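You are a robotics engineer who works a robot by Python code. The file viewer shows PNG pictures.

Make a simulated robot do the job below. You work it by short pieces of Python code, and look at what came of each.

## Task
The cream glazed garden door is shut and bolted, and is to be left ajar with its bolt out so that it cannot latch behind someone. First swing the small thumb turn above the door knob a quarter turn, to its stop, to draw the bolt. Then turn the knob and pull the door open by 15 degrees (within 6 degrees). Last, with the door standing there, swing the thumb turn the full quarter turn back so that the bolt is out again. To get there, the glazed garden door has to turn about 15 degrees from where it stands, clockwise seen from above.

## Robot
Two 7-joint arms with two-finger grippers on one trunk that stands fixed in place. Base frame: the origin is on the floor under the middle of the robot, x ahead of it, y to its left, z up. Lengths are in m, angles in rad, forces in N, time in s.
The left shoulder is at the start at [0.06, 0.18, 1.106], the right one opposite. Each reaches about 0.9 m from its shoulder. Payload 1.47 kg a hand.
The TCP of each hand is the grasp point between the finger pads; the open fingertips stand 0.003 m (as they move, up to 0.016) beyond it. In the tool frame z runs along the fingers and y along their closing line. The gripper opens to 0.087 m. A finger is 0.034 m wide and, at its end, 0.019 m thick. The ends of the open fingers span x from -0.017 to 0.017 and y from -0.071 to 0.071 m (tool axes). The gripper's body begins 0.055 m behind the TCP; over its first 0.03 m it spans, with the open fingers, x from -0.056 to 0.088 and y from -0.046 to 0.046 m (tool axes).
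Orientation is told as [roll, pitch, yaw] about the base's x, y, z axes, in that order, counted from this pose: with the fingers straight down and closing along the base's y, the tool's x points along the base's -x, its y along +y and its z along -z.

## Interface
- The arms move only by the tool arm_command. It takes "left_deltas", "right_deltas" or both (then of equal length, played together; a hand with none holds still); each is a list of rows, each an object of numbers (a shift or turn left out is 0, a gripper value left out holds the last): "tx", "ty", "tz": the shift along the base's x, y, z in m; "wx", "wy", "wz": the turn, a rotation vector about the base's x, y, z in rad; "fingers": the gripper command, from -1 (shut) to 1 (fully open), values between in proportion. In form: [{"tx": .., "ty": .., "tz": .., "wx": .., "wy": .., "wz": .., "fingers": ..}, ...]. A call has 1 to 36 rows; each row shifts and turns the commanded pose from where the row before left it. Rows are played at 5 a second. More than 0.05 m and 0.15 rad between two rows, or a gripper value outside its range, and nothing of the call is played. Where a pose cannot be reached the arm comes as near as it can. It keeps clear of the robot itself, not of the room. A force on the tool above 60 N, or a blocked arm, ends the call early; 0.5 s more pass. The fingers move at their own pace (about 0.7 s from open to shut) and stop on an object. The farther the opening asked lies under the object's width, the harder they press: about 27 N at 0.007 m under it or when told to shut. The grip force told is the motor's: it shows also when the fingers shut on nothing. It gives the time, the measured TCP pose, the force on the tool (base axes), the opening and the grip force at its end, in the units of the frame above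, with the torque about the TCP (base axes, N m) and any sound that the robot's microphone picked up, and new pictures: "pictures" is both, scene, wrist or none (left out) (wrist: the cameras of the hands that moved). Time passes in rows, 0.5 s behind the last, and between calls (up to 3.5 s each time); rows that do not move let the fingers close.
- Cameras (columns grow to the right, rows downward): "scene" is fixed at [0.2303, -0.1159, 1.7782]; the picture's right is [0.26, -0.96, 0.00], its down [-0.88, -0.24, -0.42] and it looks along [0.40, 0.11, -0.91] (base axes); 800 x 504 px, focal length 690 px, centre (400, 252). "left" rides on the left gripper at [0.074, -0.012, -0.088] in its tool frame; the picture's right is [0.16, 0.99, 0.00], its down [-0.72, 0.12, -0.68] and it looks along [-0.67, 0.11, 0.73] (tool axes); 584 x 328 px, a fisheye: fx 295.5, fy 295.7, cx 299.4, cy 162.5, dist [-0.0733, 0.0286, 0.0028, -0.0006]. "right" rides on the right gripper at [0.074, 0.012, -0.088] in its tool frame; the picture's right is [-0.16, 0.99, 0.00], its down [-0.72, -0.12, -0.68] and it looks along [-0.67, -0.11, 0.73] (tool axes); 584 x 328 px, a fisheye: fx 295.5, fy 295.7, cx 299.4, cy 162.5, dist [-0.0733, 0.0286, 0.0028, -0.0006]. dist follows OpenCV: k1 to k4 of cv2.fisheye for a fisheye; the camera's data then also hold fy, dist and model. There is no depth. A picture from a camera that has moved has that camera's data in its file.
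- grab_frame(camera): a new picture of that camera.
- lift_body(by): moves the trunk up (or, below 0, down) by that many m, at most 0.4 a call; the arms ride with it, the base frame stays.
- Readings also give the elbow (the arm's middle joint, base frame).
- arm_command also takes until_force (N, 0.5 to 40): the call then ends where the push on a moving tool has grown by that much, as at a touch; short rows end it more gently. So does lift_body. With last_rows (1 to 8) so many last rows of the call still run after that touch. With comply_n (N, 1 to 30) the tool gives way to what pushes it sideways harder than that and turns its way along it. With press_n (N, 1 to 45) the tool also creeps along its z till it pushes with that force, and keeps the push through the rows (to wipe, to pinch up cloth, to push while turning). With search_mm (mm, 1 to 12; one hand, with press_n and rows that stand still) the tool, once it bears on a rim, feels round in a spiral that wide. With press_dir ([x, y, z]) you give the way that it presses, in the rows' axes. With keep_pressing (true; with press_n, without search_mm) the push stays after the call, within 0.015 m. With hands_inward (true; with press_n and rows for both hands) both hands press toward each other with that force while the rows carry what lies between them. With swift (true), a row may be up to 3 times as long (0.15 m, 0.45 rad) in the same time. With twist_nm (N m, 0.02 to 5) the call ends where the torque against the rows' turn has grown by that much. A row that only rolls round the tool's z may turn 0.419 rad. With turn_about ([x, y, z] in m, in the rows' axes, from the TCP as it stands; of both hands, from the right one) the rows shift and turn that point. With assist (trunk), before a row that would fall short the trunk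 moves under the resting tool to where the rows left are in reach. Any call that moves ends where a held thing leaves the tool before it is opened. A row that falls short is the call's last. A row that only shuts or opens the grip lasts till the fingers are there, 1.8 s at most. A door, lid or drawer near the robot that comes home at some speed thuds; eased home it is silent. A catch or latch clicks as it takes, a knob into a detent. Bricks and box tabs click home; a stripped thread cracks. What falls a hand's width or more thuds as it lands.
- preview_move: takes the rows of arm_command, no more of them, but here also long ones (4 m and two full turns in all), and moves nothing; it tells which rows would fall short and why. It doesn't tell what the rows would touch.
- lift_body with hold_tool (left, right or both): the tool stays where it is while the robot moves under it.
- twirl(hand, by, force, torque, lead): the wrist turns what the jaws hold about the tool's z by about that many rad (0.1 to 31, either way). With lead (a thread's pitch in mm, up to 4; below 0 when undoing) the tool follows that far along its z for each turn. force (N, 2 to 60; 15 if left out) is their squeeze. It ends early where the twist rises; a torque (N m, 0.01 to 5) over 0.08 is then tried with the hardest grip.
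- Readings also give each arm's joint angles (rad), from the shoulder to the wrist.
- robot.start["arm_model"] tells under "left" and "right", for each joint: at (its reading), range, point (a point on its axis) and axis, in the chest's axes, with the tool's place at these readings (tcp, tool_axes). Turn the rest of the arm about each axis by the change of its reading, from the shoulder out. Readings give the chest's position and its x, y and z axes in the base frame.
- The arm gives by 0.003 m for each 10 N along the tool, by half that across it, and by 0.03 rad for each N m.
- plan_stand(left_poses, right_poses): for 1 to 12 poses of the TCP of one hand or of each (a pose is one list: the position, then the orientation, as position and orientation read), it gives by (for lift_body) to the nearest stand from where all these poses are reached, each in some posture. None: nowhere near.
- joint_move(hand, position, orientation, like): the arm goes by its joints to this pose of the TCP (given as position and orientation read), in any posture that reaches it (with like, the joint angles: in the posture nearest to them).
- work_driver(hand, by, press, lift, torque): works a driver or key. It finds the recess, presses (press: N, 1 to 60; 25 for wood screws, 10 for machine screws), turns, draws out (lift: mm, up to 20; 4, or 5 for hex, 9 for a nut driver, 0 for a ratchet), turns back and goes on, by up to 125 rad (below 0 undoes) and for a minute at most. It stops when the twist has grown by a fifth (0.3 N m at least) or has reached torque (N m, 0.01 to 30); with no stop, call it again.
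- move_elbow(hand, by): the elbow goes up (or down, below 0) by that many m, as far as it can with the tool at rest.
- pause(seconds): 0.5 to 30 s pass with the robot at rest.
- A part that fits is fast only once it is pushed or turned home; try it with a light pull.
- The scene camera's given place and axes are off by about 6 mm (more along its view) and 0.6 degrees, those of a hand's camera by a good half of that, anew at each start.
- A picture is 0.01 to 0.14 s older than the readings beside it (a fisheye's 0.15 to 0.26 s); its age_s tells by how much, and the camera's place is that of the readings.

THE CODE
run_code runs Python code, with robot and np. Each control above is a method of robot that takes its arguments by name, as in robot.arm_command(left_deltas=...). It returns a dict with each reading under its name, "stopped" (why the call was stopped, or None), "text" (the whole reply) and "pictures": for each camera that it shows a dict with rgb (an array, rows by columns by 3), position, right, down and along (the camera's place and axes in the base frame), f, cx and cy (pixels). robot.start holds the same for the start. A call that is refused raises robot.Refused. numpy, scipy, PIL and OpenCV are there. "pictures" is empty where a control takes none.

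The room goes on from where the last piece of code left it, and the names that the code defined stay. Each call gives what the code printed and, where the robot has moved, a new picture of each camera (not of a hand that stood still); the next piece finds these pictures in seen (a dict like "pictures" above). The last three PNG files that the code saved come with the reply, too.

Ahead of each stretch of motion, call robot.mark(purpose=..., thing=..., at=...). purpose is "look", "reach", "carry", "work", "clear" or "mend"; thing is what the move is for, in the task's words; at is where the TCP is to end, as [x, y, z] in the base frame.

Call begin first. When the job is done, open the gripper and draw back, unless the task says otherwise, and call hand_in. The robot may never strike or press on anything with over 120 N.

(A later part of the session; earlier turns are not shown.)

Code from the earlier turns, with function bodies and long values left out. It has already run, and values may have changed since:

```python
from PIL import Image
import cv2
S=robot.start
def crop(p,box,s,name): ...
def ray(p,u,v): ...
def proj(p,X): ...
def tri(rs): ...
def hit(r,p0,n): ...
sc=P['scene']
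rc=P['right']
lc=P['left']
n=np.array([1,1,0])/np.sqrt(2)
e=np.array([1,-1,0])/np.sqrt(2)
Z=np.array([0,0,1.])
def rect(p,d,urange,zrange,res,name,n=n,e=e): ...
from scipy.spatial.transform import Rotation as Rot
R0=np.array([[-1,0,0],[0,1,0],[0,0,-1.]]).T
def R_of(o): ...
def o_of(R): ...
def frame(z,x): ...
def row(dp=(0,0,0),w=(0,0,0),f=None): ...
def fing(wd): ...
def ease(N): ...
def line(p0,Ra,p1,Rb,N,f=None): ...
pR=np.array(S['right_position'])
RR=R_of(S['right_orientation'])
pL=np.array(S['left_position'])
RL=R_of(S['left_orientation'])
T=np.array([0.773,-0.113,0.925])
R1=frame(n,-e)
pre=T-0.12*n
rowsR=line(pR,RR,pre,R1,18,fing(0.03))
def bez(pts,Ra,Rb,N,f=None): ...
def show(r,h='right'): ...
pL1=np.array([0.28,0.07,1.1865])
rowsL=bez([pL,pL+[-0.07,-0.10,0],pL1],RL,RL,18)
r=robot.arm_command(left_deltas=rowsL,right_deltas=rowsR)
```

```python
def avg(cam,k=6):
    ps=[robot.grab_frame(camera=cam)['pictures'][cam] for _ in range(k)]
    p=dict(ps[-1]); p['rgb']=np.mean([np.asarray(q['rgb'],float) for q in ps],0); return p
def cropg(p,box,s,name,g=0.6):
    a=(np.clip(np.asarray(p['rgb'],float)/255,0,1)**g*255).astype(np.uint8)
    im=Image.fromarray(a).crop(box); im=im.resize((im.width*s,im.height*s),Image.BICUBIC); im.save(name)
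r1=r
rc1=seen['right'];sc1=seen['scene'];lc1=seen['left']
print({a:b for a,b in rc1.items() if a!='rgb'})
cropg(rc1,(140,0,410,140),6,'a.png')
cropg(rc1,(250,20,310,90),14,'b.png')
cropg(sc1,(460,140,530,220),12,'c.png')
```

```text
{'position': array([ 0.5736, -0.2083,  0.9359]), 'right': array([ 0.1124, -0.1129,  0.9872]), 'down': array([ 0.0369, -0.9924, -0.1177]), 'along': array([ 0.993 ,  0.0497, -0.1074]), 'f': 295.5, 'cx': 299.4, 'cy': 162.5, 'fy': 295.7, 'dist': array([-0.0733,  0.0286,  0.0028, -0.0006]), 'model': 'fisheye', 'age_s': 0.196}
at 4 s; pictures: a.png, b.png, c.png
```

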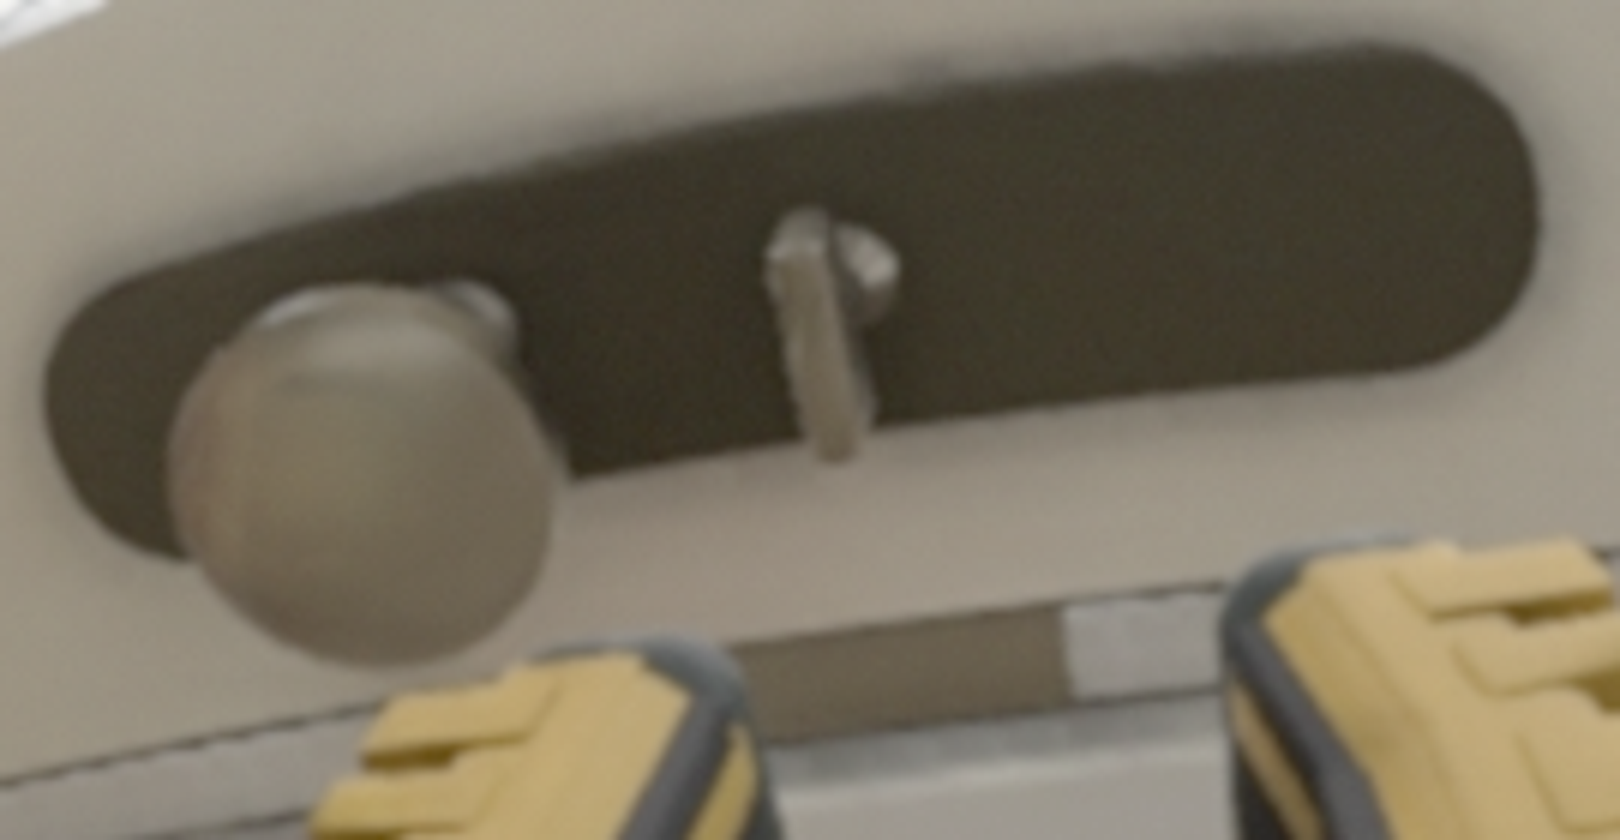

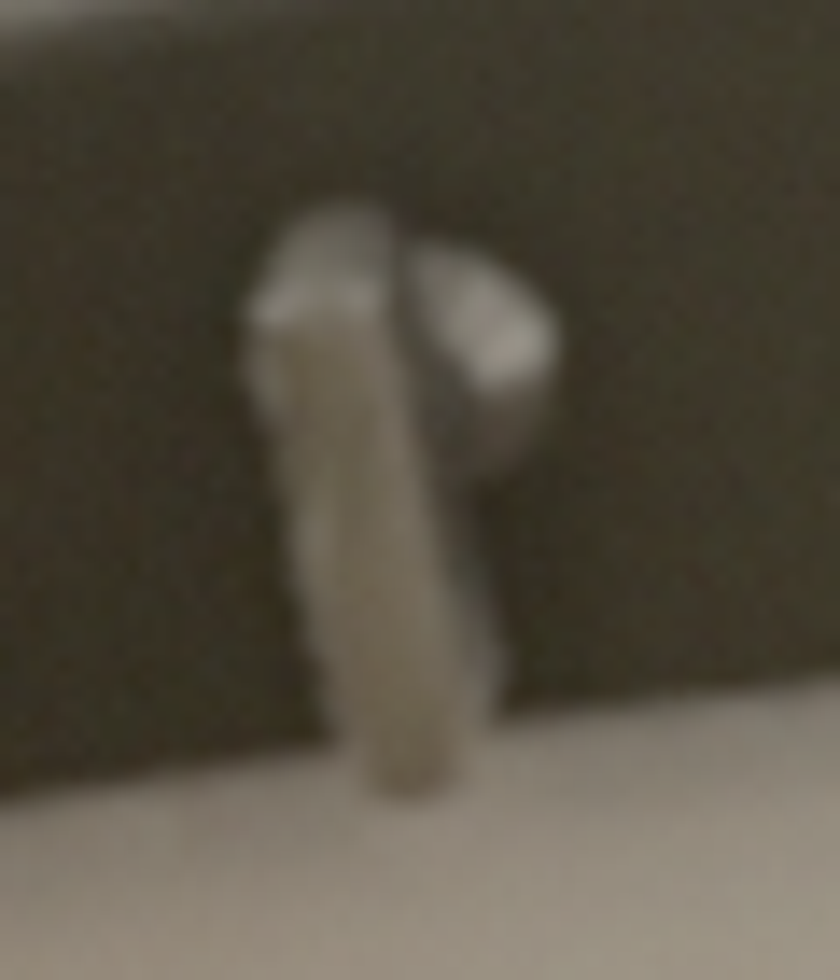

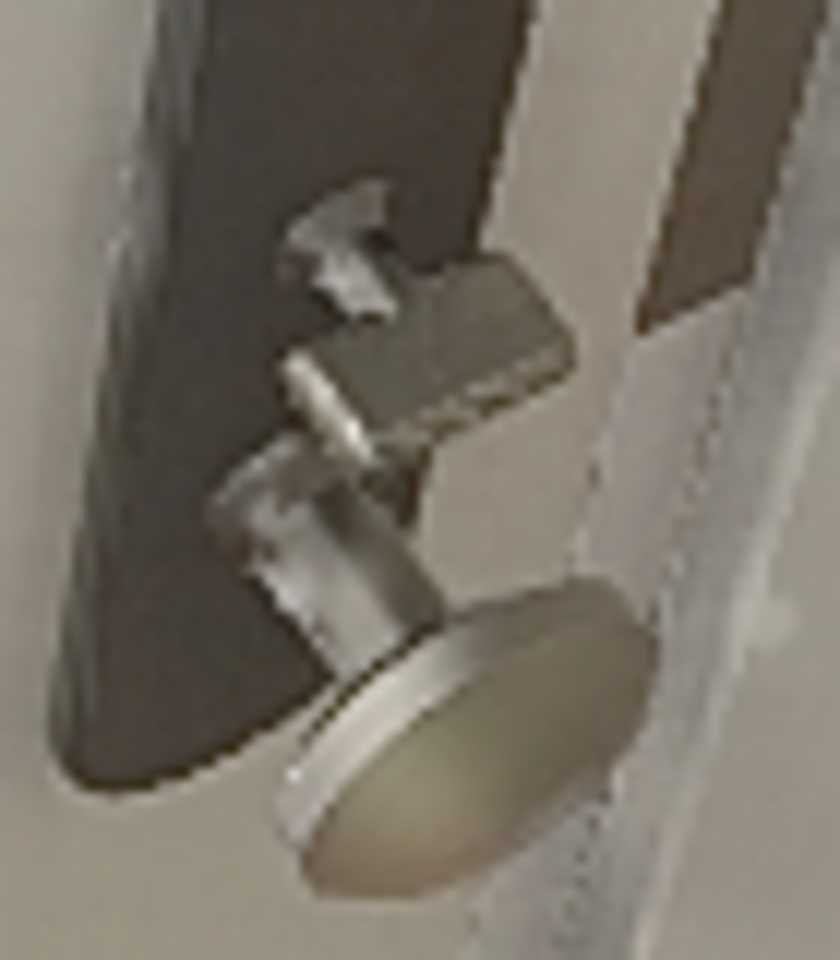

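```python
def loc(X): return np.array([X@e,X@n,X[2]])
def sC(x,y): return ray(sc1,460+x/12,140+y/12)
def rB(x,y): return ray(rc1,250+x/14-.5,20+y/14-.5)
def rA(x,y): return ray(rc1,140+x/6-.5,y/6-.5)
def r0(x,y): return ray(rc,360+x/7-.5,70+y/7-.5)
def s0(x,y): return ray(sc,440+x/7,90+y/7)
for nm,rs in [('paddle front centre',[sC(472,412),rB(368,545)]),
 ('paddle front left',[sC(372,462),rB(325,305)]),
 ('paddle front left 3',[sC(372,462),rB(325,305),r0(497,455)]),
 ('paddle front left rr',[rB(325,305),r0(497,455)]),
 ('paddle front right',[sC(575,358),rB(412,795)]),
 ('paddle front right rr',[r0(402,535),rB(412,795)]),
 ('paddle back left',[sC(288,360),rB(345,205)]),
 ('stem base',[sC(335,240),rB(440,365)]),
 ('knob centre',[sC(466,738),rA(360,475)]),
 ('knob centre rr',[r0(332,305),rA(360,475)]),
 ('strike top door',[s0(590,235),rA(1060,605)]),
 ('strike top out',[s0(667,202),rA(1072,700)]),
 ]:
    X,er=tri(rs); print(nm,X,loc(X),np.round(er,4))
print('tcp',loc(np.array(r1['right_position'])))
# overlay gripper model in the scene view
Rt=R_of(r1['right_orientation']);pt=np.array(r1['right_position'])
from PIL import ImageDraw
def overlay(p,box,s,polys,name,g=0.7):
    a=(np.clip(np.asarray(p['rgb'],float)/255,0,1)**g*255).astype(np.uint8)
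    im=Image.fromarray(a).crop(box); im=im.resize((im.width*s,im.height*s),Image.BICUBIC); d=ImageDraw.Draw(im)
    off=0.5 if p.get('model')=='fisheye' else 0
    for X in polys:
        uv=(proj(p,np.array(X))+off-np.array(box[:2]))*s
        if len(uv)==1: d.ellipse([uv[0,0]-3,uv[0,1]-3,uv[0,0]+3,uv[0,1]+3],fill='red')
        else: d.line([tuple(q) for q in uv],fill='red',width=1)
    im.save(name)
def tips(pt,Rt,wd,z=0.014):
    out=[[pt]]
    for sg in(-1,1):
        out.append([pt+Rt@np.array(q) for q in [(-.017,sg*wd/2,z),(.017,sg*wd/2,z),(.017,sg*(wd/2+.019),z),(-.017,sg*(wd/2+.019),z),(-.017,sg*wd/2,z)]])
    out.append([pt+Rt@np.array([0,0,t]) for t in np.linspace(-0.19,0.15,30)])
    return out
overlay(sc1,(470,140,660,390),5,tips(pt,Rt,0.0313)+[[rc1['position']]],'a.png')
overlay(rc1,(130,0,490,328),4,tips(pt,Rt,0.0313),'b.png')
```

```text
paddle front centre [ 0.7756 -0.1189  0.9052] [0.6325 0.4644 0.9052] [0.0002 0.0002]
paddle front left [ 0.7653 -0.1087  0.9057] [0.618  0.4643 0.9057] [0.0004 0.0004]
paddle front left 3 [ 0.767  -0.106   0.9074] [0.6173 0.4674 0.9074] [0.0035 0.0028 0.0056]
paddle front left rr [ 0.775  -0.1011  0.9042] [0.6195 0.4765 0.9042] [0.0027 0.0027]
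paddle front right [ 0.7869 -0.1296  0.9045] [0.648  0.4648 0.9045] [0.0003 0.0003]
paddle front right rr [ 0.7951 -0.1227  0.9036] [0.649  0.4755 0.9036] [0.0039 0.0039]
paddle back left [ 0.7772 -0.096   0.9053] [0.6174 0.4817 0.9053] [0.0007 0.0007]
stem base [ 0.7945 -0.0983  0.9074] [0.6313 0.4923 0.9074] [0.0012 0.0012]
knob centre [ 0.7635 -0.1281  0.8482] [0.6304 0.4493 0.8482] [0.0001 0.0001]
knob centre rr [ 0.7753 -0.1208  0.8426] [0.6336 0.4628 0.8426] [0.0021 0.0021]
strike top door [ 0.8557 -0.136   0.9289] [0.7012 0.5089 0.9289] [0.0005 0.0005]
strike top out [ 0.8684 -0.1498  0.9285] [0.72   0.5081 0.9285] [0.0008 0.0008]
tcp [0.6269 0.3462 0.9251]
at 4 s; pictures: a.png, b.png
```

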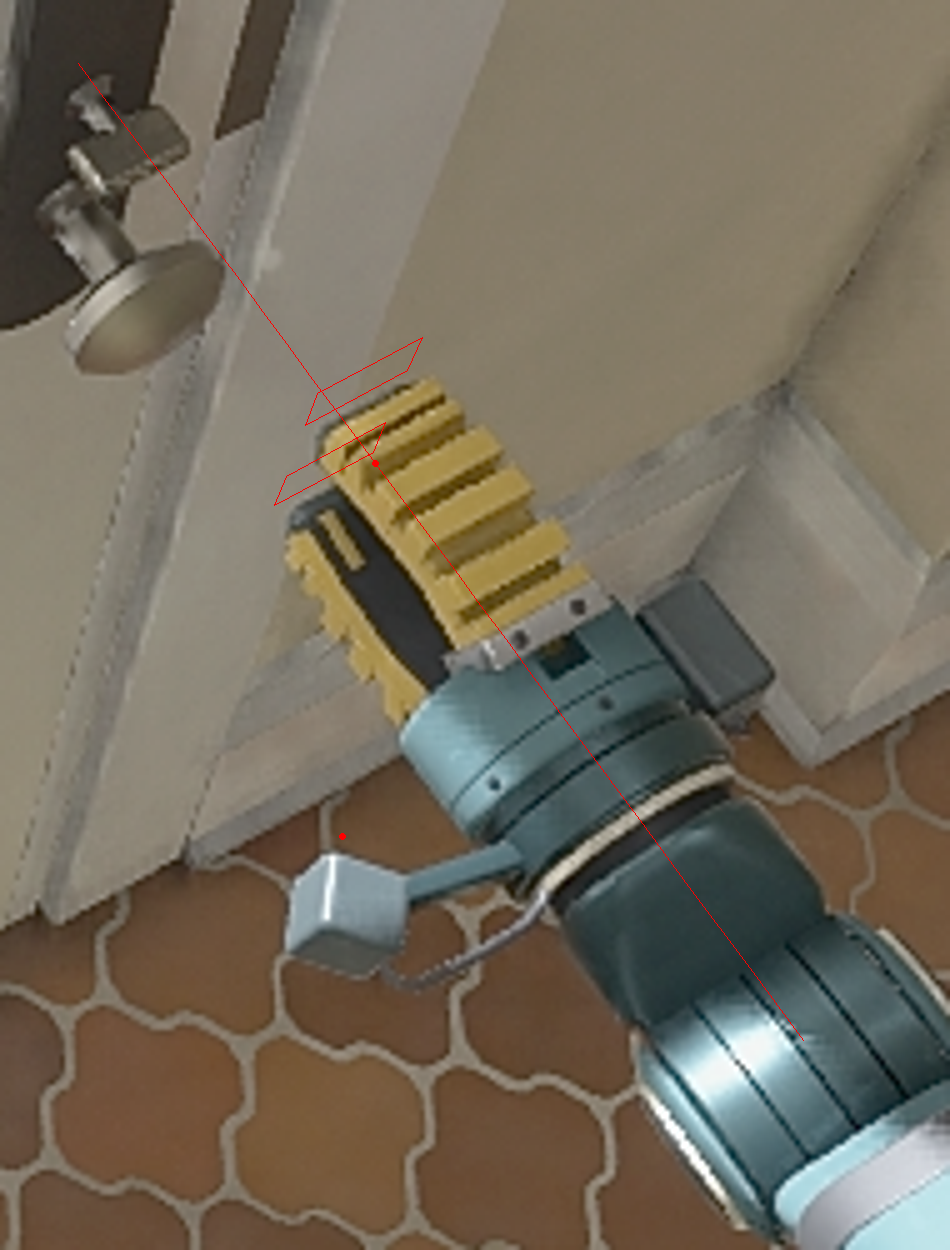

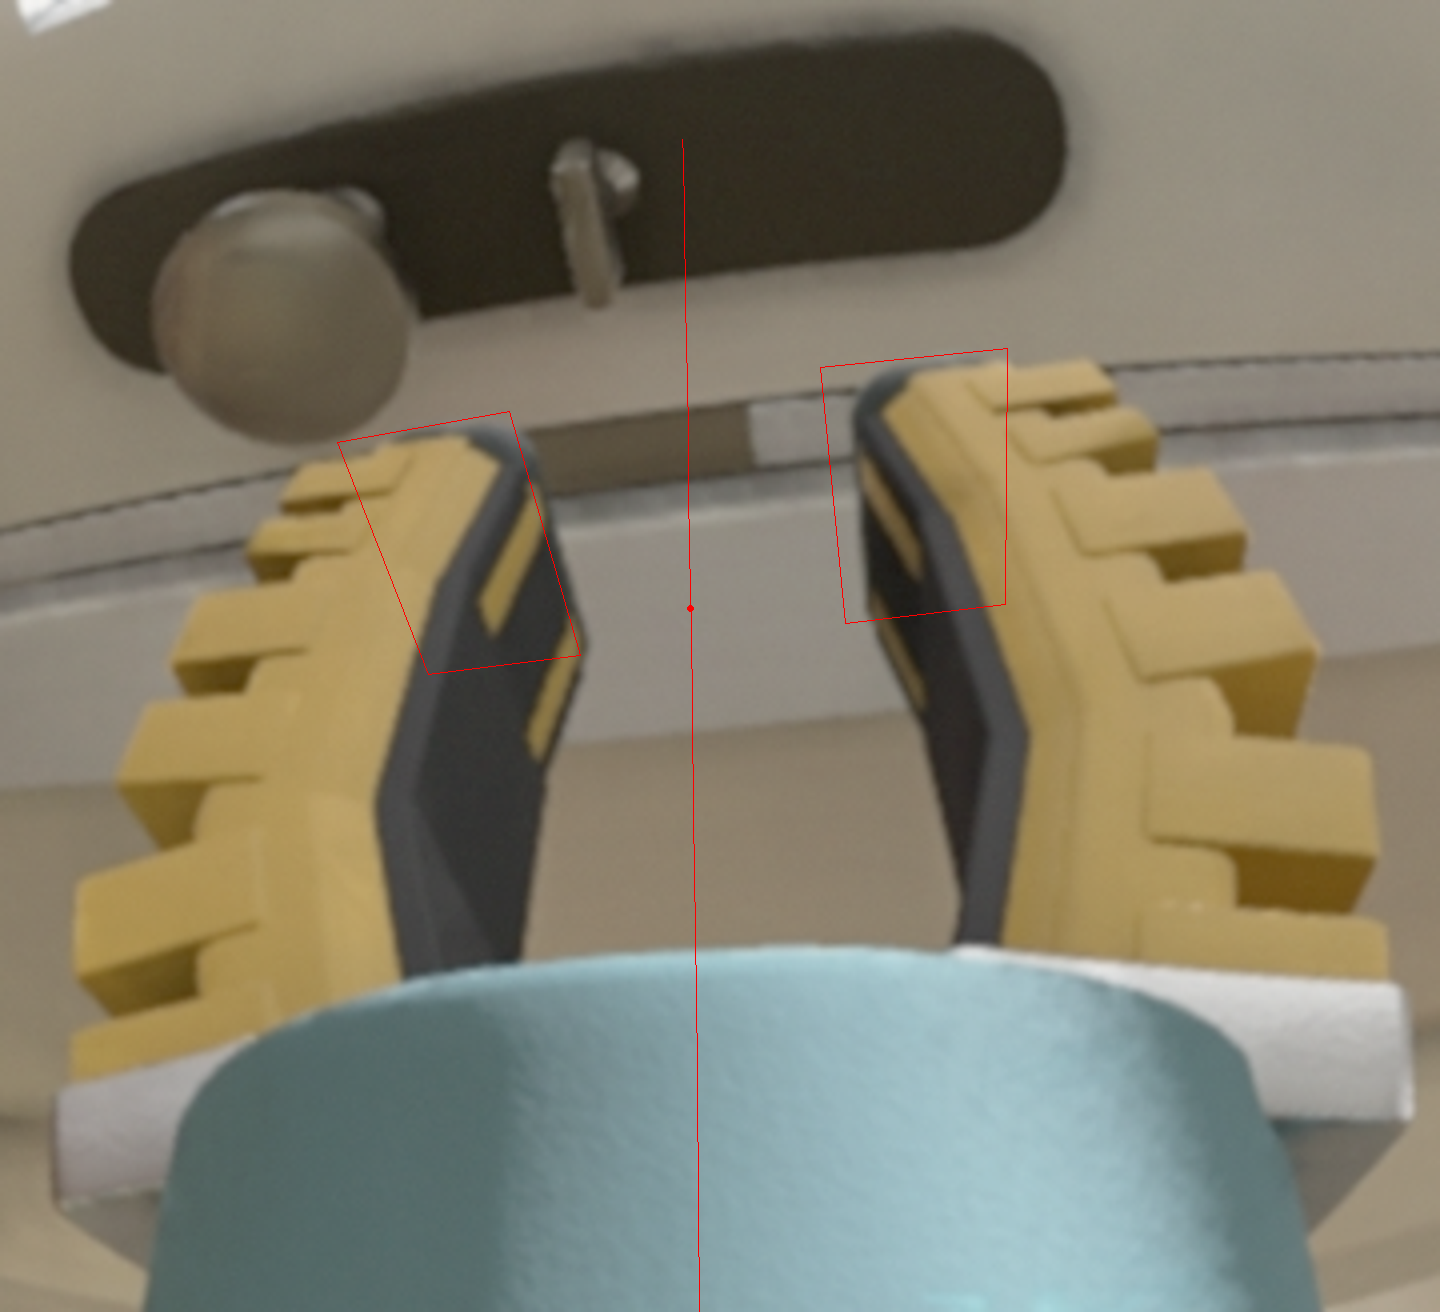

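```python
from scipy.optimize import least_squares
def incam(p,pt,Rt):
    q=dict(p);q['position']=Rt.T@(np.array(p['position'])-pt)
    for k in('right','down','along'):q[k]=Rt.T@np.array(p[k])
    return q
ct=incam(rc1,pt,Rt)
def adj(p,d):
    q=dict(p);C=np.stack([p['right'],p['down'],p['along']],1)
    q['position']=np.array(p['position'])+C@d[:3]
    C2=C@Rot.from_rotvec(d[3:]).as_matrix()
    q['right'],q['down'],q['along']=C2.T
    return q
pairs=[((282,503),(1115,388)),((298,467),(1092,360)),((247,553),(1160,433)),((172,662),(1248,528)),((200,597),(1208,467)),((118,783),(1320,648)),((150,703),(1275,572)),((76,975),(1378,852)),((78,882),(1370,750)),((72,1032),(1385,922)),((57,1092),(1400,985))]
pp=[[(130+a[0]/4-.5,a[1]/4-.5) for a in pr] for pr in pairs]
for a,b in pp:
    A=hit(ray(ct,*a),[.017,0,0],[1,0,0]);B=hit(ray(ct,*b),[.017,0,0],[1,0,0]);print(A,B,'mid',round((A[1]+B[1])/2,4),'half',round((B[1]-A[1])/2,4))
# knob size
for uv in [(168,470),(553,500),(360,285),(385,665)]:
    print(loc(hit(rA(*uv),0.461*n,n)))
for uv in [(245,320),(390,300),(325,305),(412,795),(290,560),(440,540)]:
    print('pad',loc(hit(rB(*uv),0.476*n,n)))
for uv in [(285,835),(630,595),(305,880),(657,650),(530,860),(270,490)]:
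    print('kn',loc(hit(sC(*uv),[0,0,.848],Z)))
cropg(sc1,(510,200,640,350),8,'a.png',0.8)
```

```text
[ 0.017  -0.0383  0.004 ] [0.017  0.0432 0.0047] mid 0.0024 half 0.0407
[ 0.017  -0.0383  0.0104] [0.017  0.0425 0.0103] mid 0.0021 half 0.0404
[ 0.017  -0.0399 -0.0036] [ 0.017   0.0449 -0.0035] mid 0.0025 half 0.0424
[ 0.017  -0.0432 -0.0182] [ 0.017   0.0479 -0.0181] mid 0.0023 half 0.0456
[ 0.017  -0.0432 -0.0094] [ 0.017   0.0475 -0.0093] mid 0.0021 half 0.0454
[ 0.017  -0.0438 -0.0322] [ 0.017   0.0484 -0.0324] mid 0.0023 half 0.0461
[ 0.017  -0.0438 -0.0232] [ 0.017   0.0481 -0.0237] mid 0.0021 half 0.0459
[ 0.017  -0.0413 -0.0505] [ 0.017   0.0454 -0.0507] mid 0.0021 half 0.0433
[ 0.017  -0.0441 -0.0421] [ 0.017   0.0483 -0.0425] mid 0.0021 half 0.0462
[ 0.017  -0.0401 -0.0552] [ 0.017   0.0439 -0.0558] mid 0.0019 half 0.042
[ 0.017  -0.0399 -0.06  ] [ 0.017   0.0434 -0.0602] mid 0.0017 half 0.0416
[0.6272 0.461  0.8155]
[0.6449 0.461  0.8677]
[0.6091 0.461  0.8514]
[0.6647 0.461  0.8364]
pad [0.6222 0.476  0.8995]
pad [0.6226 0.476  0.9076]
pad [0.6222 0.476  0.9041]
pad [0.6535 0.476  0.9029]
pad [0.6373 0.476  0.899 ]
pad [0.6376 0.476  0.9076]
kn [0.6028 0.4491 0.848 ]
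kn [0.6603 0.4565 0.848 ]
kn [0.6015 0.4424 0.848 ]
kn [0.6588 0.448  0.848 ]
kn [0.6278 0.4306 0.848 ]
kn [0.6285 0.4927 0.848 ]
at 4 s; pictures: a.png
```

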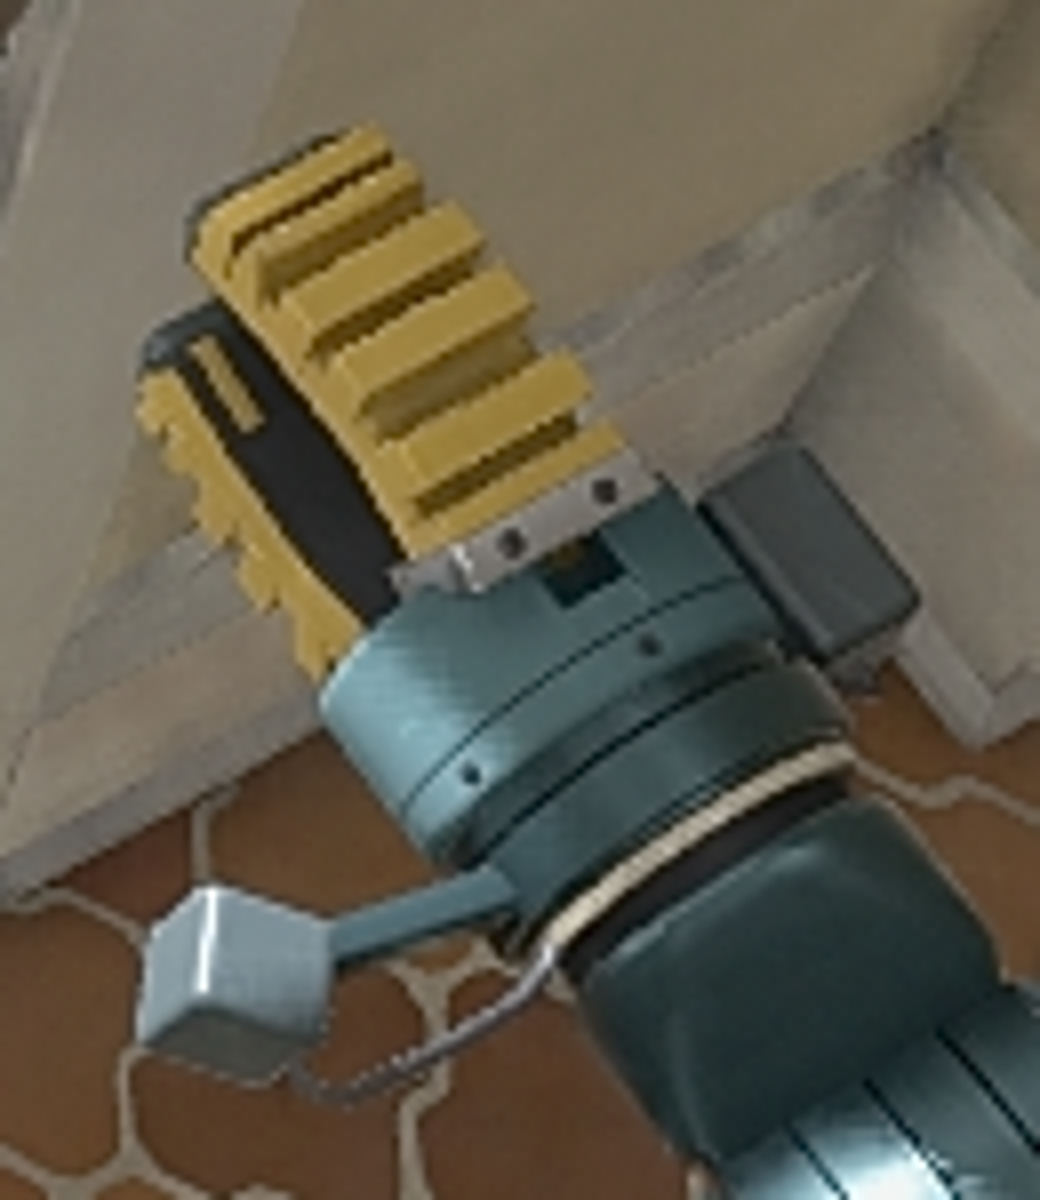

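```python
def W(u,nn,z): return u*e+nn*n+z*Z
th=np.radians(25)
zt=n*np.cos(th)-Z*np.sin(th)
R2=frame(zt,-e)
G=W(0.637,0.481,0.901)
p2=G-0.009*zt-0.045*zt
cmdp,cmdR=pre.copy(),R1.copy()
rows=line(cmdp,cmdR,p2,R2,8,fing(0.018))
print(robot.preview_move(right_deltas=rows+[row(0.045*zt),row(w=-zt*np.pi/2)])['text'])
robot.mark(purpose='reach',thing='thumb turn',at=p2.tolist())
r2=robot.arm_command(right_deltas=rows)
cmdp,cmdR=p2.copy(),R2.copy()
show(r2);print(p2,o_of(R2))
```

```text
every row is in reach
stopped: None
  time 6.1
  right_position [0.7558, -0.1467, 0.9239]
  right_orientation [1.138, 0.003, -0.786]
  right_force [0.0, -0.6, -0.1]
  right_wrist_torque [0.0, 0.01, -0.02]
  right_gripper_width 0.02
  right_grasp_force 4.3
  right_joint angles [0.501, 1.086, 0.492, 1.382, 1.059, 0.34, -0.689]
  right_elbow [0.3642, -0.3653, 1.1881]
  right joints allow a turn about the tool's z of [3.84, -4.014]
  chest position [0.0303, 0.0007, 1.1048]
[ 0.7559 -0.1449  0.9238] [ 1.1345  0.     -0.7854]
at 6 s; pictures: scene, right
```

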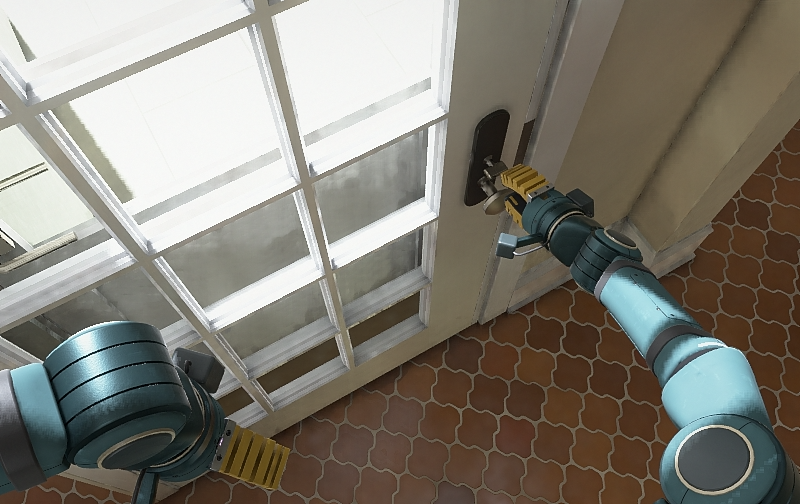

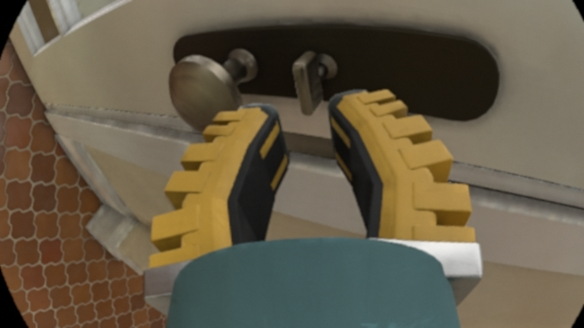

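```python
g=robot.grab_frame(camera='right'); print(g['text'])
rc2=seen['right'];sc2=seen['scene']
print(rc2['position'],g['pictures']['right']['position'])
cropg(rc2,(160,20,360,160),8,'a.png')
cropg(sc2,(465,140,565,240),12,'b.png')
cropg(rc2,(130,0,490,328),4,'c.png',0.7)
```

```text
taken
[ 0.6483 -0.1442  0.9716] [ 0.6483 -0.1442  0.9716]
at 6 s; pictures: a.png, b.png, c.png
```

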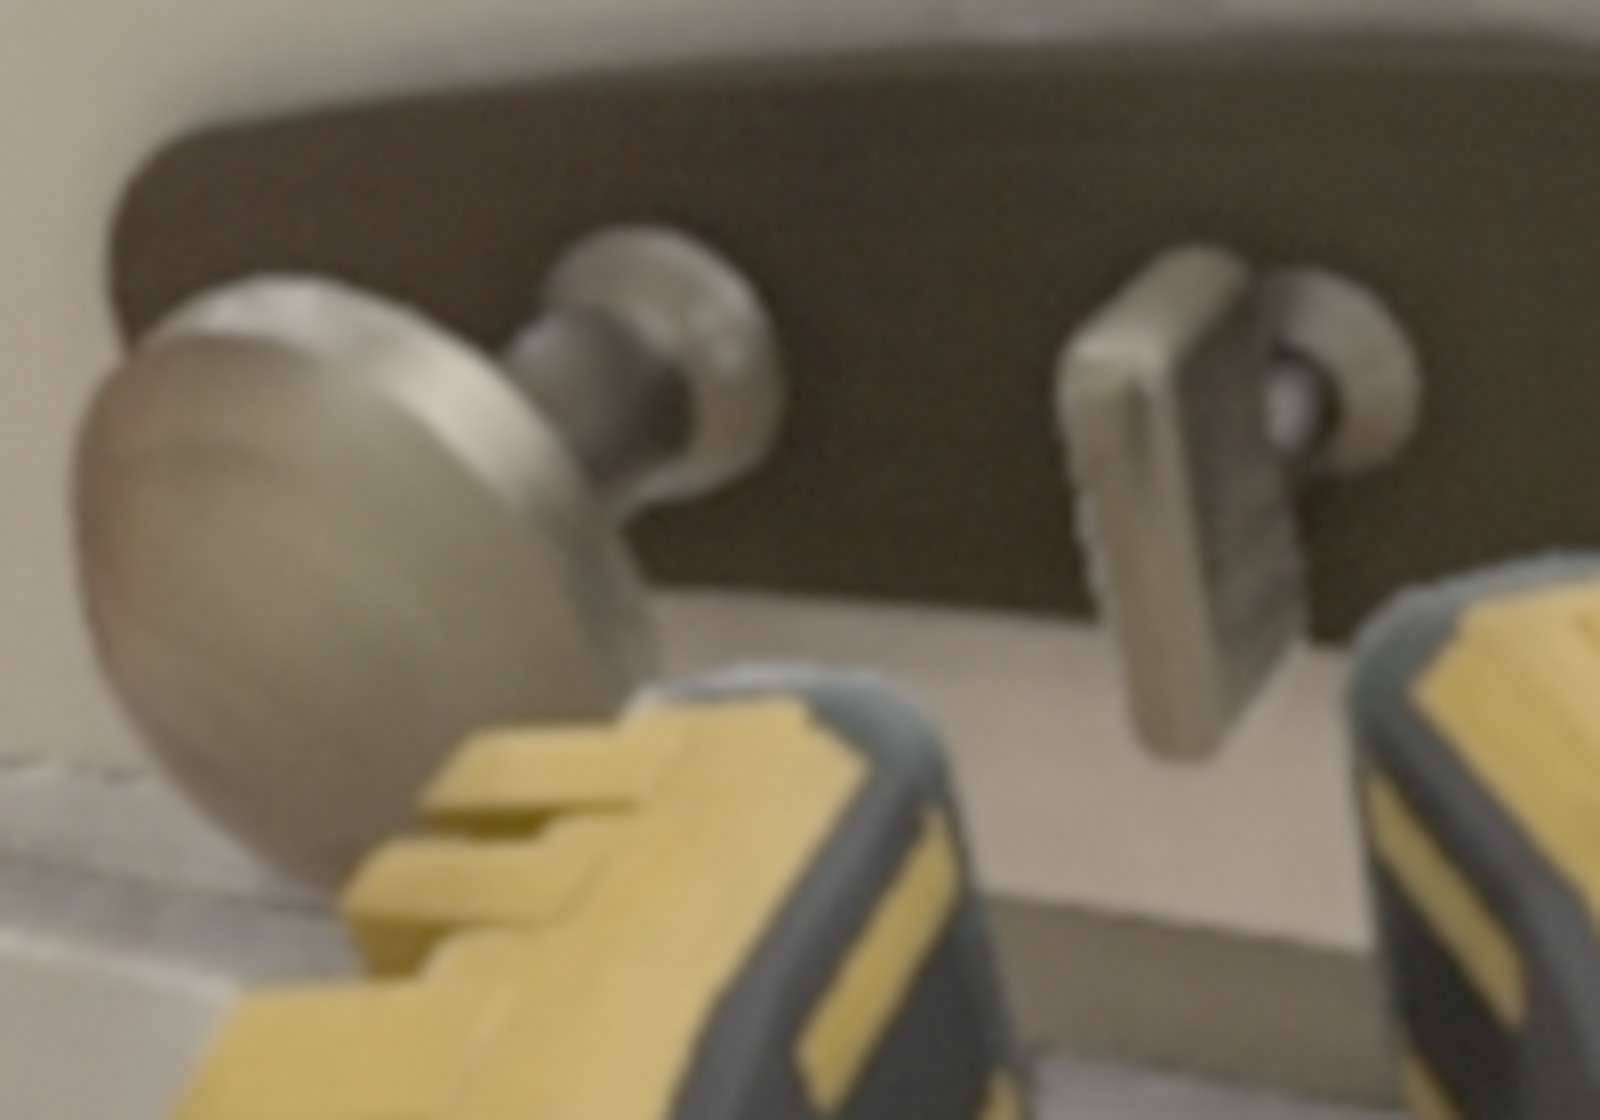

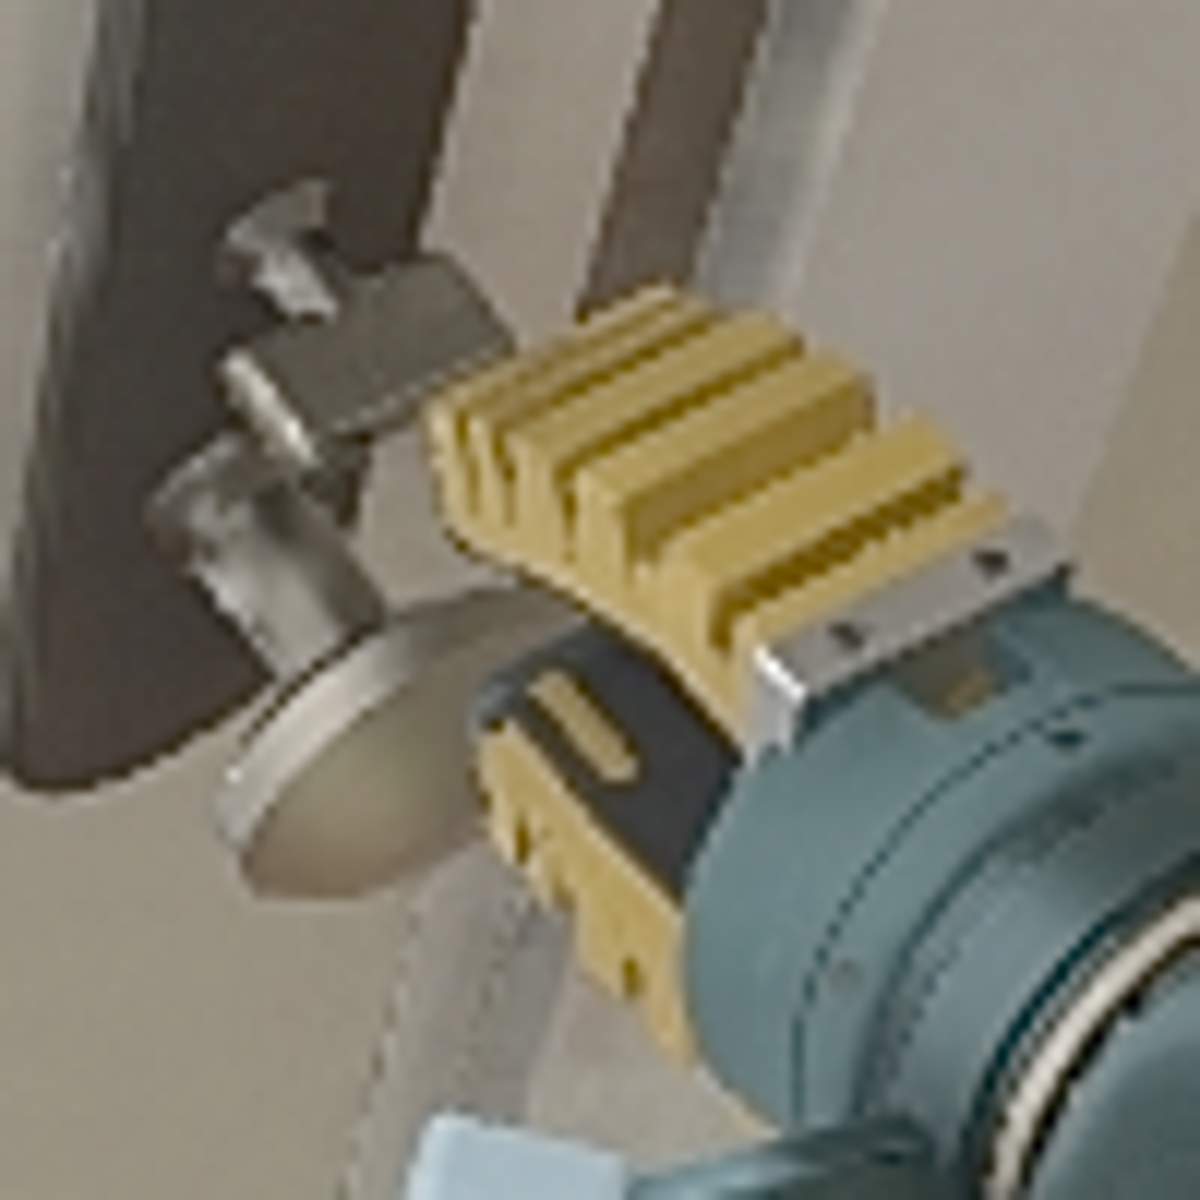

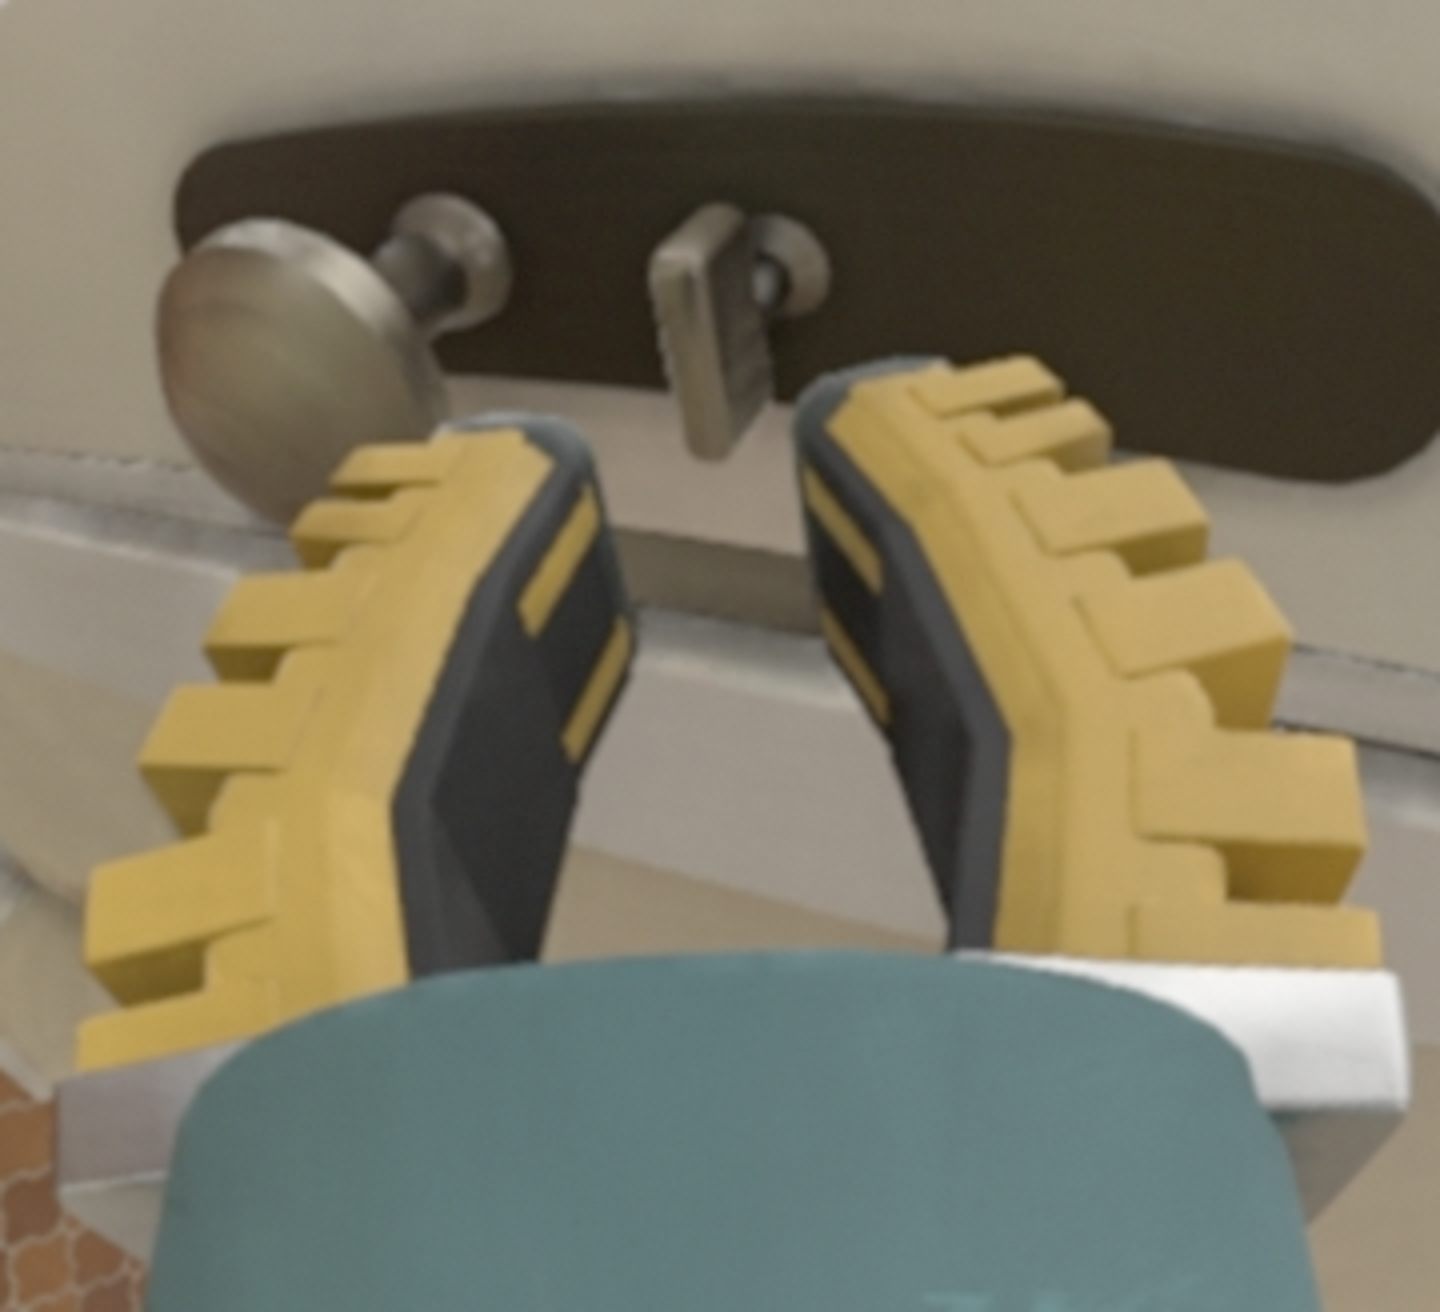

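```python
pt1,Rt1=pt,Rt
pt2,Rt2=np.array(r2['right_position']),R_of(r2['right_orientation'])
print(incam(rc2,pt2,Rt2)['position'],ct['position'],incam(rc,pR,RR)['position'])
# tool pose that goes with a hand picture (the arm settles after the reading)
C0=np.stack([ct['right'],ct['down'],ct['along']],1); c0=np.array([0.074,0.012,-0.088])
def toolpose(p):
    C=np.stack([p['right'],p['down'],p['along']],1); R=Rot.from_matrix(C@C0.T).as_matrix()
    return np.array(p['position'])-R@c0,R
print(toolpose(rc1)[0],pt1,toolpose(rc2)[0],pt2,toolpose(rc)[0],pR)
u_r2=lambda x,y:(160+x/8-.5,20+y/8-.5)
u_f=lambda x,y:(130+x/4-.5,y/4-.5)
u_rB=lambda x,y:(250+x/14-.5,20+y/14-.5)
u_rA=lambda x,y:(140+x/6-.5,y/6-.5)
u_r0=lambda x,y:(360+x/7-.5,70+y/7-.5)
u_r03=lambda x,y:(x/3-.5,y/3-.5)
u_sC=lambda x,y:(460+x/12,140+y/12)
u_s0=lambda x,y:(440+x/7,90+y/7)
u_s1=lambda x,y:(510+x/8,200+y/8)
u_s2=lambda x,y:(465+x/12,140+y/12)
world={
 'pfl':[('s',u_sC(372,462)),('r1',u_rB(325,305)),('r2',u_r2(1110,355)),('r0',u_r0(497,455))],
 'pfr':[('s',u_sC(575,358)),('r1',u_rB(412,795)),('r2',u_r2(1178,762)),('r0',u_r0(402,535))],
 'pbl':[('s',u_sC(288,360)),('r1',u_rB(345,205)),('r2',u_r2(1205,248))],
 'stem':[('s',u_sC(335,237)),('r1',u_rB(440,365)),('r2',u_r2(1322,370))],
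 'kbase':[('s',u_sC(283,492)),('r2',u_r2(664,365)),('r0',u_r0(432,388))],
 'st':[('s',u_s0(590,235)),('r1',u_rA(1060,605))],
 'st2':[('s',u_s0(667,202)),('r1',u_rA(1072,700))],
 'sb':[('s',u_s0(512,545)),('r0',u_r0(238,498))],
 'sb2':[('s',u_s0(577,517)),('r0',u_r0(192,542))],
 'pc1':[('s',(448,112)),('r0',u_r03(1550,602))],
 'pc2':[('s',(447.5,118.5)),('r0',u_r03(1537,578))],
 'pc3':[('s',(438.5,216.5)),('r0',u_r03(1325,255))],
 'pc4':[('s',(428.5,327)),('r0',u_r03(1128,35))],
 'fl':[('s',(482,324)),('r0',u_r03(1008,82)),('r2',(45,114))],
 'fl2':[('s',(633,293)),('r0',u_r03(780,235)),('r2',(86,227))],
}
ribs1=[((298,467),(1092,360),(205,225),(372,122)),((282,503),(1115,388),(220,243),(387,143)),((200,597),(1208,467),(283,300),(457,200)),((172,662),(1248,528),(307,335),(483,235)),((150,703),(1275,572),(330,365),(503,266)),((118,783),(1320,648),(357,398),(533,298)),((78,882),(1370,750),(392,450),(567,352)),((76,975),(1378,852),(415,487),(590,385))]
ribs2=[((355,447),(1033,355),(428,405),(662,283)),((237,577),(1168,460),(510,432),(757,308)),((205,645),(1210,520),(552,462),(802,335)),((175,688),(1245,562),(578,470),(828,347)),((138,767),(1294,638),(620,502),(872,377)),((90,870),(1352,740),(668,545),(918,410)),((85,962),(1366,842),(712,590),(968,460))]
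names=list(world)
base={'s':sc,'r0':rc,'r1':rc1,'r2':rc2}
X0=[tri([ray(base[c],*uv) for c,uv in world[k]])[0] for k in names]
ribs=[(1,q) for q in ribs1]+[(2,q) for q in ribs2]
Y0=[hit(ray(ct,*u_f(*q[1])),[.017,0,0],[1,0,0])[1:] for _,q in ribs]
TP={1:toolpose(rc1),2:toolpose(rc2)}
def unpack(x):
    return x[:6],x[6:12],x[12],x[13:13+3*len(names)].reshape(-1,3),x[13+3*len(names):].reshape(-1,2)
def res(x):
    ds,dr,hw,X,Y=unpack(x)
    cams={'s':adj(sc,ds),'r0':adj(rc,dr),'r1':adj(rc1,dr),'r2':adj(rc2,dr)}
    o=[ds/np.array([.005,.005,.01,.008,.008,.008]),dr/np.array([.003]*3+[.005]*3),[(hw-.017)/.0005]]
    for k,Xi in zip(names,X):
        for c,uv in world[k]: o.append((proj(cams[c],Xi)[0]-uv)/(1.0 if c!='s' else .6))
        if k.startswith('fl'): o.append([Xi[2]/.003])
    for (i,q),y in zip(ribs,Y):
        p_,R_=TP[i]; us=u_s1 if i==1 else u_s2
        o.append((proj(cams['r%d'%i],p_+R_@[hw,-y[0],y[1]])[0]-u_f(*q[0]))/1.)
        o.append((proj(cams['r%d'%i],p_+R_@[hw,y[0],y[1]])[0]-u_f(*q[1]))/1.)
        o.append((proj(cams['s'],p_+R_@[hw,y[0],y[1]])[0]-us(*q[2]))/1.)
        o.append((proj(cams['s'],p_+R_@[-hw,y[0],y[1]])[0]-us(*q[3]))/1.)
    return np.concatenate(o)
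x0=np.concatenate([np.zeros(12),[.017],np.ravel(X0),np.ravel(Y0)])
sol=least_squares(res,x0,loss='soft_l1',x_scale=0.01)
ds,dr,hw,X,Y=unpack(sol.x)
print(ds,dr,hw,'rms',np.sqrt(np.mean(sol.fun**2)),np.abs(sol.fun).max())
for k,Xi in zip(names,X): print(k,loc(Xi))
print(Y)
scA=adj(sc,ds)
for uv in [(180,487),(250,449),(350,393),(430,348),(477,322)]: print(loc(hit(ray(scA,*uv),[0,0,0.008],Z)))
```

```text
[ 0.0779  0.0119 -0.0874] [ 0.0743  0.0106 -0.0877] [ 0.0742  0.0136 -0.0875]
[ 0.6881 -0.198   0.9237] [ 0.6881 -0.1985  0.9251] [ 0.7534 -0.1443  0.9234] [ 0.7558 -0.1467  0.9239] [ 0.5768 -0.266   1.1408] [ 0.5769 -0.2674  1.1412]
[ 0.0056 -0.0037 -0.0118  0.0024 -0.0084 -0.0071] [-0.0031  0.001   0.0005  0.0003 -0.0057 -0.0019] 0.017292981081310235 rms 0.5206323851712648 1.6939215756581234
pfl [0.6223 0.477  0.8994]
pfr [0.6539 0.4772 0.8985]
pbl [0.6216 0.4943 0.8989]
stem [0.6362 0.5056 0.9013]
kbase [0.6366 0.5052 0.8387]
st [0.7087 0.5222 0.9234]
st2 [0.7282 0.5214 0.9229]
sb [0.7106 0.5224 0.7947]
sb2 [0.7272 0.5199 0.7982]
pc1 [0.5629 0.518  1.0552]
pc2 [0.5628 0.5174 1.042 ]
pc3 [0.5612 0.5137 0.7744]
pc4 [0.5595 0.508  0.2184]
fl [ 0.7347  0.5029 -0.0002]
fl2 [ 1.1462  0.3751 -0.0002]
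[[ 0.0396  0.0079]
 [ 0.0401  0.0023]
 [ 0.0445 -0.0116]
 [ 0.0447 -0.02  ]
 [ 0.045  -0.0254]
 [ 0.0452 -0.0339]
 [ 0.0453 -0.0438]
 [ 0.0425 -0.0518]
 [ 0.0339  0.0098]
 [ 0.0412 -0.0097]
 [ 0.0418 -0.0185]
 [ 0.043  -0.0238]
 [ 0.0437 -0.0325]
 [ 0.0444 -0.0427]
 [ 0.042  -0.0509]]
[-0.1403  0.5074  0.008 ]
[0.0474 0.5066 0.008 ]
[0.3324 0.5094 0.008 ]
[0.5748 0.5123 0.008 ]
[0.723 0.513 0.008]
at 6 s; pictures: none, as the robot has not moved
```

```python
def recam(p,ptool,Rtool):
    q=dict(p);q['position']=ptool+Rtool@c0;return q
pa1=(TP[1][0]+pt1+pre)/3;pa2=(TP[2][0]+pt2+p2)/3
rc1o,rc2o=rc1,rc2
rc1=recam(rc1,pa1,TP[1][1]);rc2=recam(rc2,pa2,TP[2][1]);TP={1:(pa1,TP[1][1]),2:(pa2,TP[2][1])}
sol=least_squares(res,sol.x,loss='soft_l1',x_scale=0.01)
ds,dr,hw,X,Y=unpack(sol.x)
print(ds,dr,hw,'rms',np.sqrt(np.mean(sol.fun**2)),np.abs(sol.fun).max())
for k,Xi in zip(names,X): print(k,loc(Xi))
print(Y[8:],loc(pa2),loc(p2))
scA=adj(sc,ds)
for uv in [(180,487),(250,449),(350,393),(430,348),(477,322)]: print(loc(hit(ray(scA,*uv),[0,0,0.008],Z)))
def circ(u,nn,z,r): return [W(u+r*np.cos(a),nn,z+r*np.sin(a)) for a in np.linspace(0,2*np.pi,60)]
def model(u=0.637,zt_=0.900,zk=0.8385,pf=0.477,pb=0.495,k1=0.461,k2=0.469,rk=0.0285,pl=0.506,kf=0.451):
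    o=[circ(u,k1,zk,rk),circ(u,k2,zk,rk),circ(u,pl,zk,0.0135),circ(u,pl,zt_,0.009),[W(u,kf,zk)]]
    for dz in(-.004,.004): o.append([W(u+a,b,zt_+dz) for a,b in[(-.017,pf),(.017,pf),(.017,pb),(-.017,pb),(-.017,pf)]])
    return o
M=model()
overlay(adj(rc2,dr),(160,20,360,160),6,M,'a.png');overlay(adj(rc1,dr),(150,20,310,130),7,M,'b.png');overlay(scA,(460,140,530,220),12,M,'c.png')
```

```text
[ 0.0035 -0.0036 -0.0064  0.0045 -0.005  -0.0025] [-0.003   0.0003  0.0022 -0.0036 -0.0064 -0.0013] 0.017236048825129045 rms 0.44800631967320664 1.5269325141621266
pfl [0.6237 0.4767 0.9003]
pfr [0.6552 0.4768 0.8994]
pbl [0.6233 0.4939 0.8997]
stem [0.638  0.5052 0.9019]
kbase [0.6386 0.5048 0.8399]
st [0.7099 0.5216 0.9241]
st2 [0.7293 0.5208 0.9236]
sb [0.7116 0.5212 0.7975]
sb2 [0.7279 0.5185 0.8012]
pc1 [0.5645 0.5178 1.0551]
pc2 [0.5644 0.5173 1.0419]
pc3 [0.5635 0.514  0.7755]
pc4 [0.5632 0.5093 0.2212]
fl [ 0.7391  0.5044 -0.0001]
fl2 [ 1.1495  0.3748 -0.0002]
[[ 0.0333  0.0096]
 [ 0.0406 -0.0095]
 [ 0.0412 -0.0181]
 [ 0.0424 -0.0233]
 [ 0.043  -0.0319]
 [ 0.0438 -0.0419]
 [ 0.0415 -0.05  ]] [0.6366 0.4312 0.9237] [0.637  0.4321 0.9238]
[-0.1338  0.5134  0.008 ]
[0.0533 0.5117 0.008 ]
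[0.3376 0.513  0.008 ]
[0.5796 0.5146 0.008 ]
[0.7275 0.5146 0.008 ]
at 6 s; pictures: a.png, b.png, c.png
```

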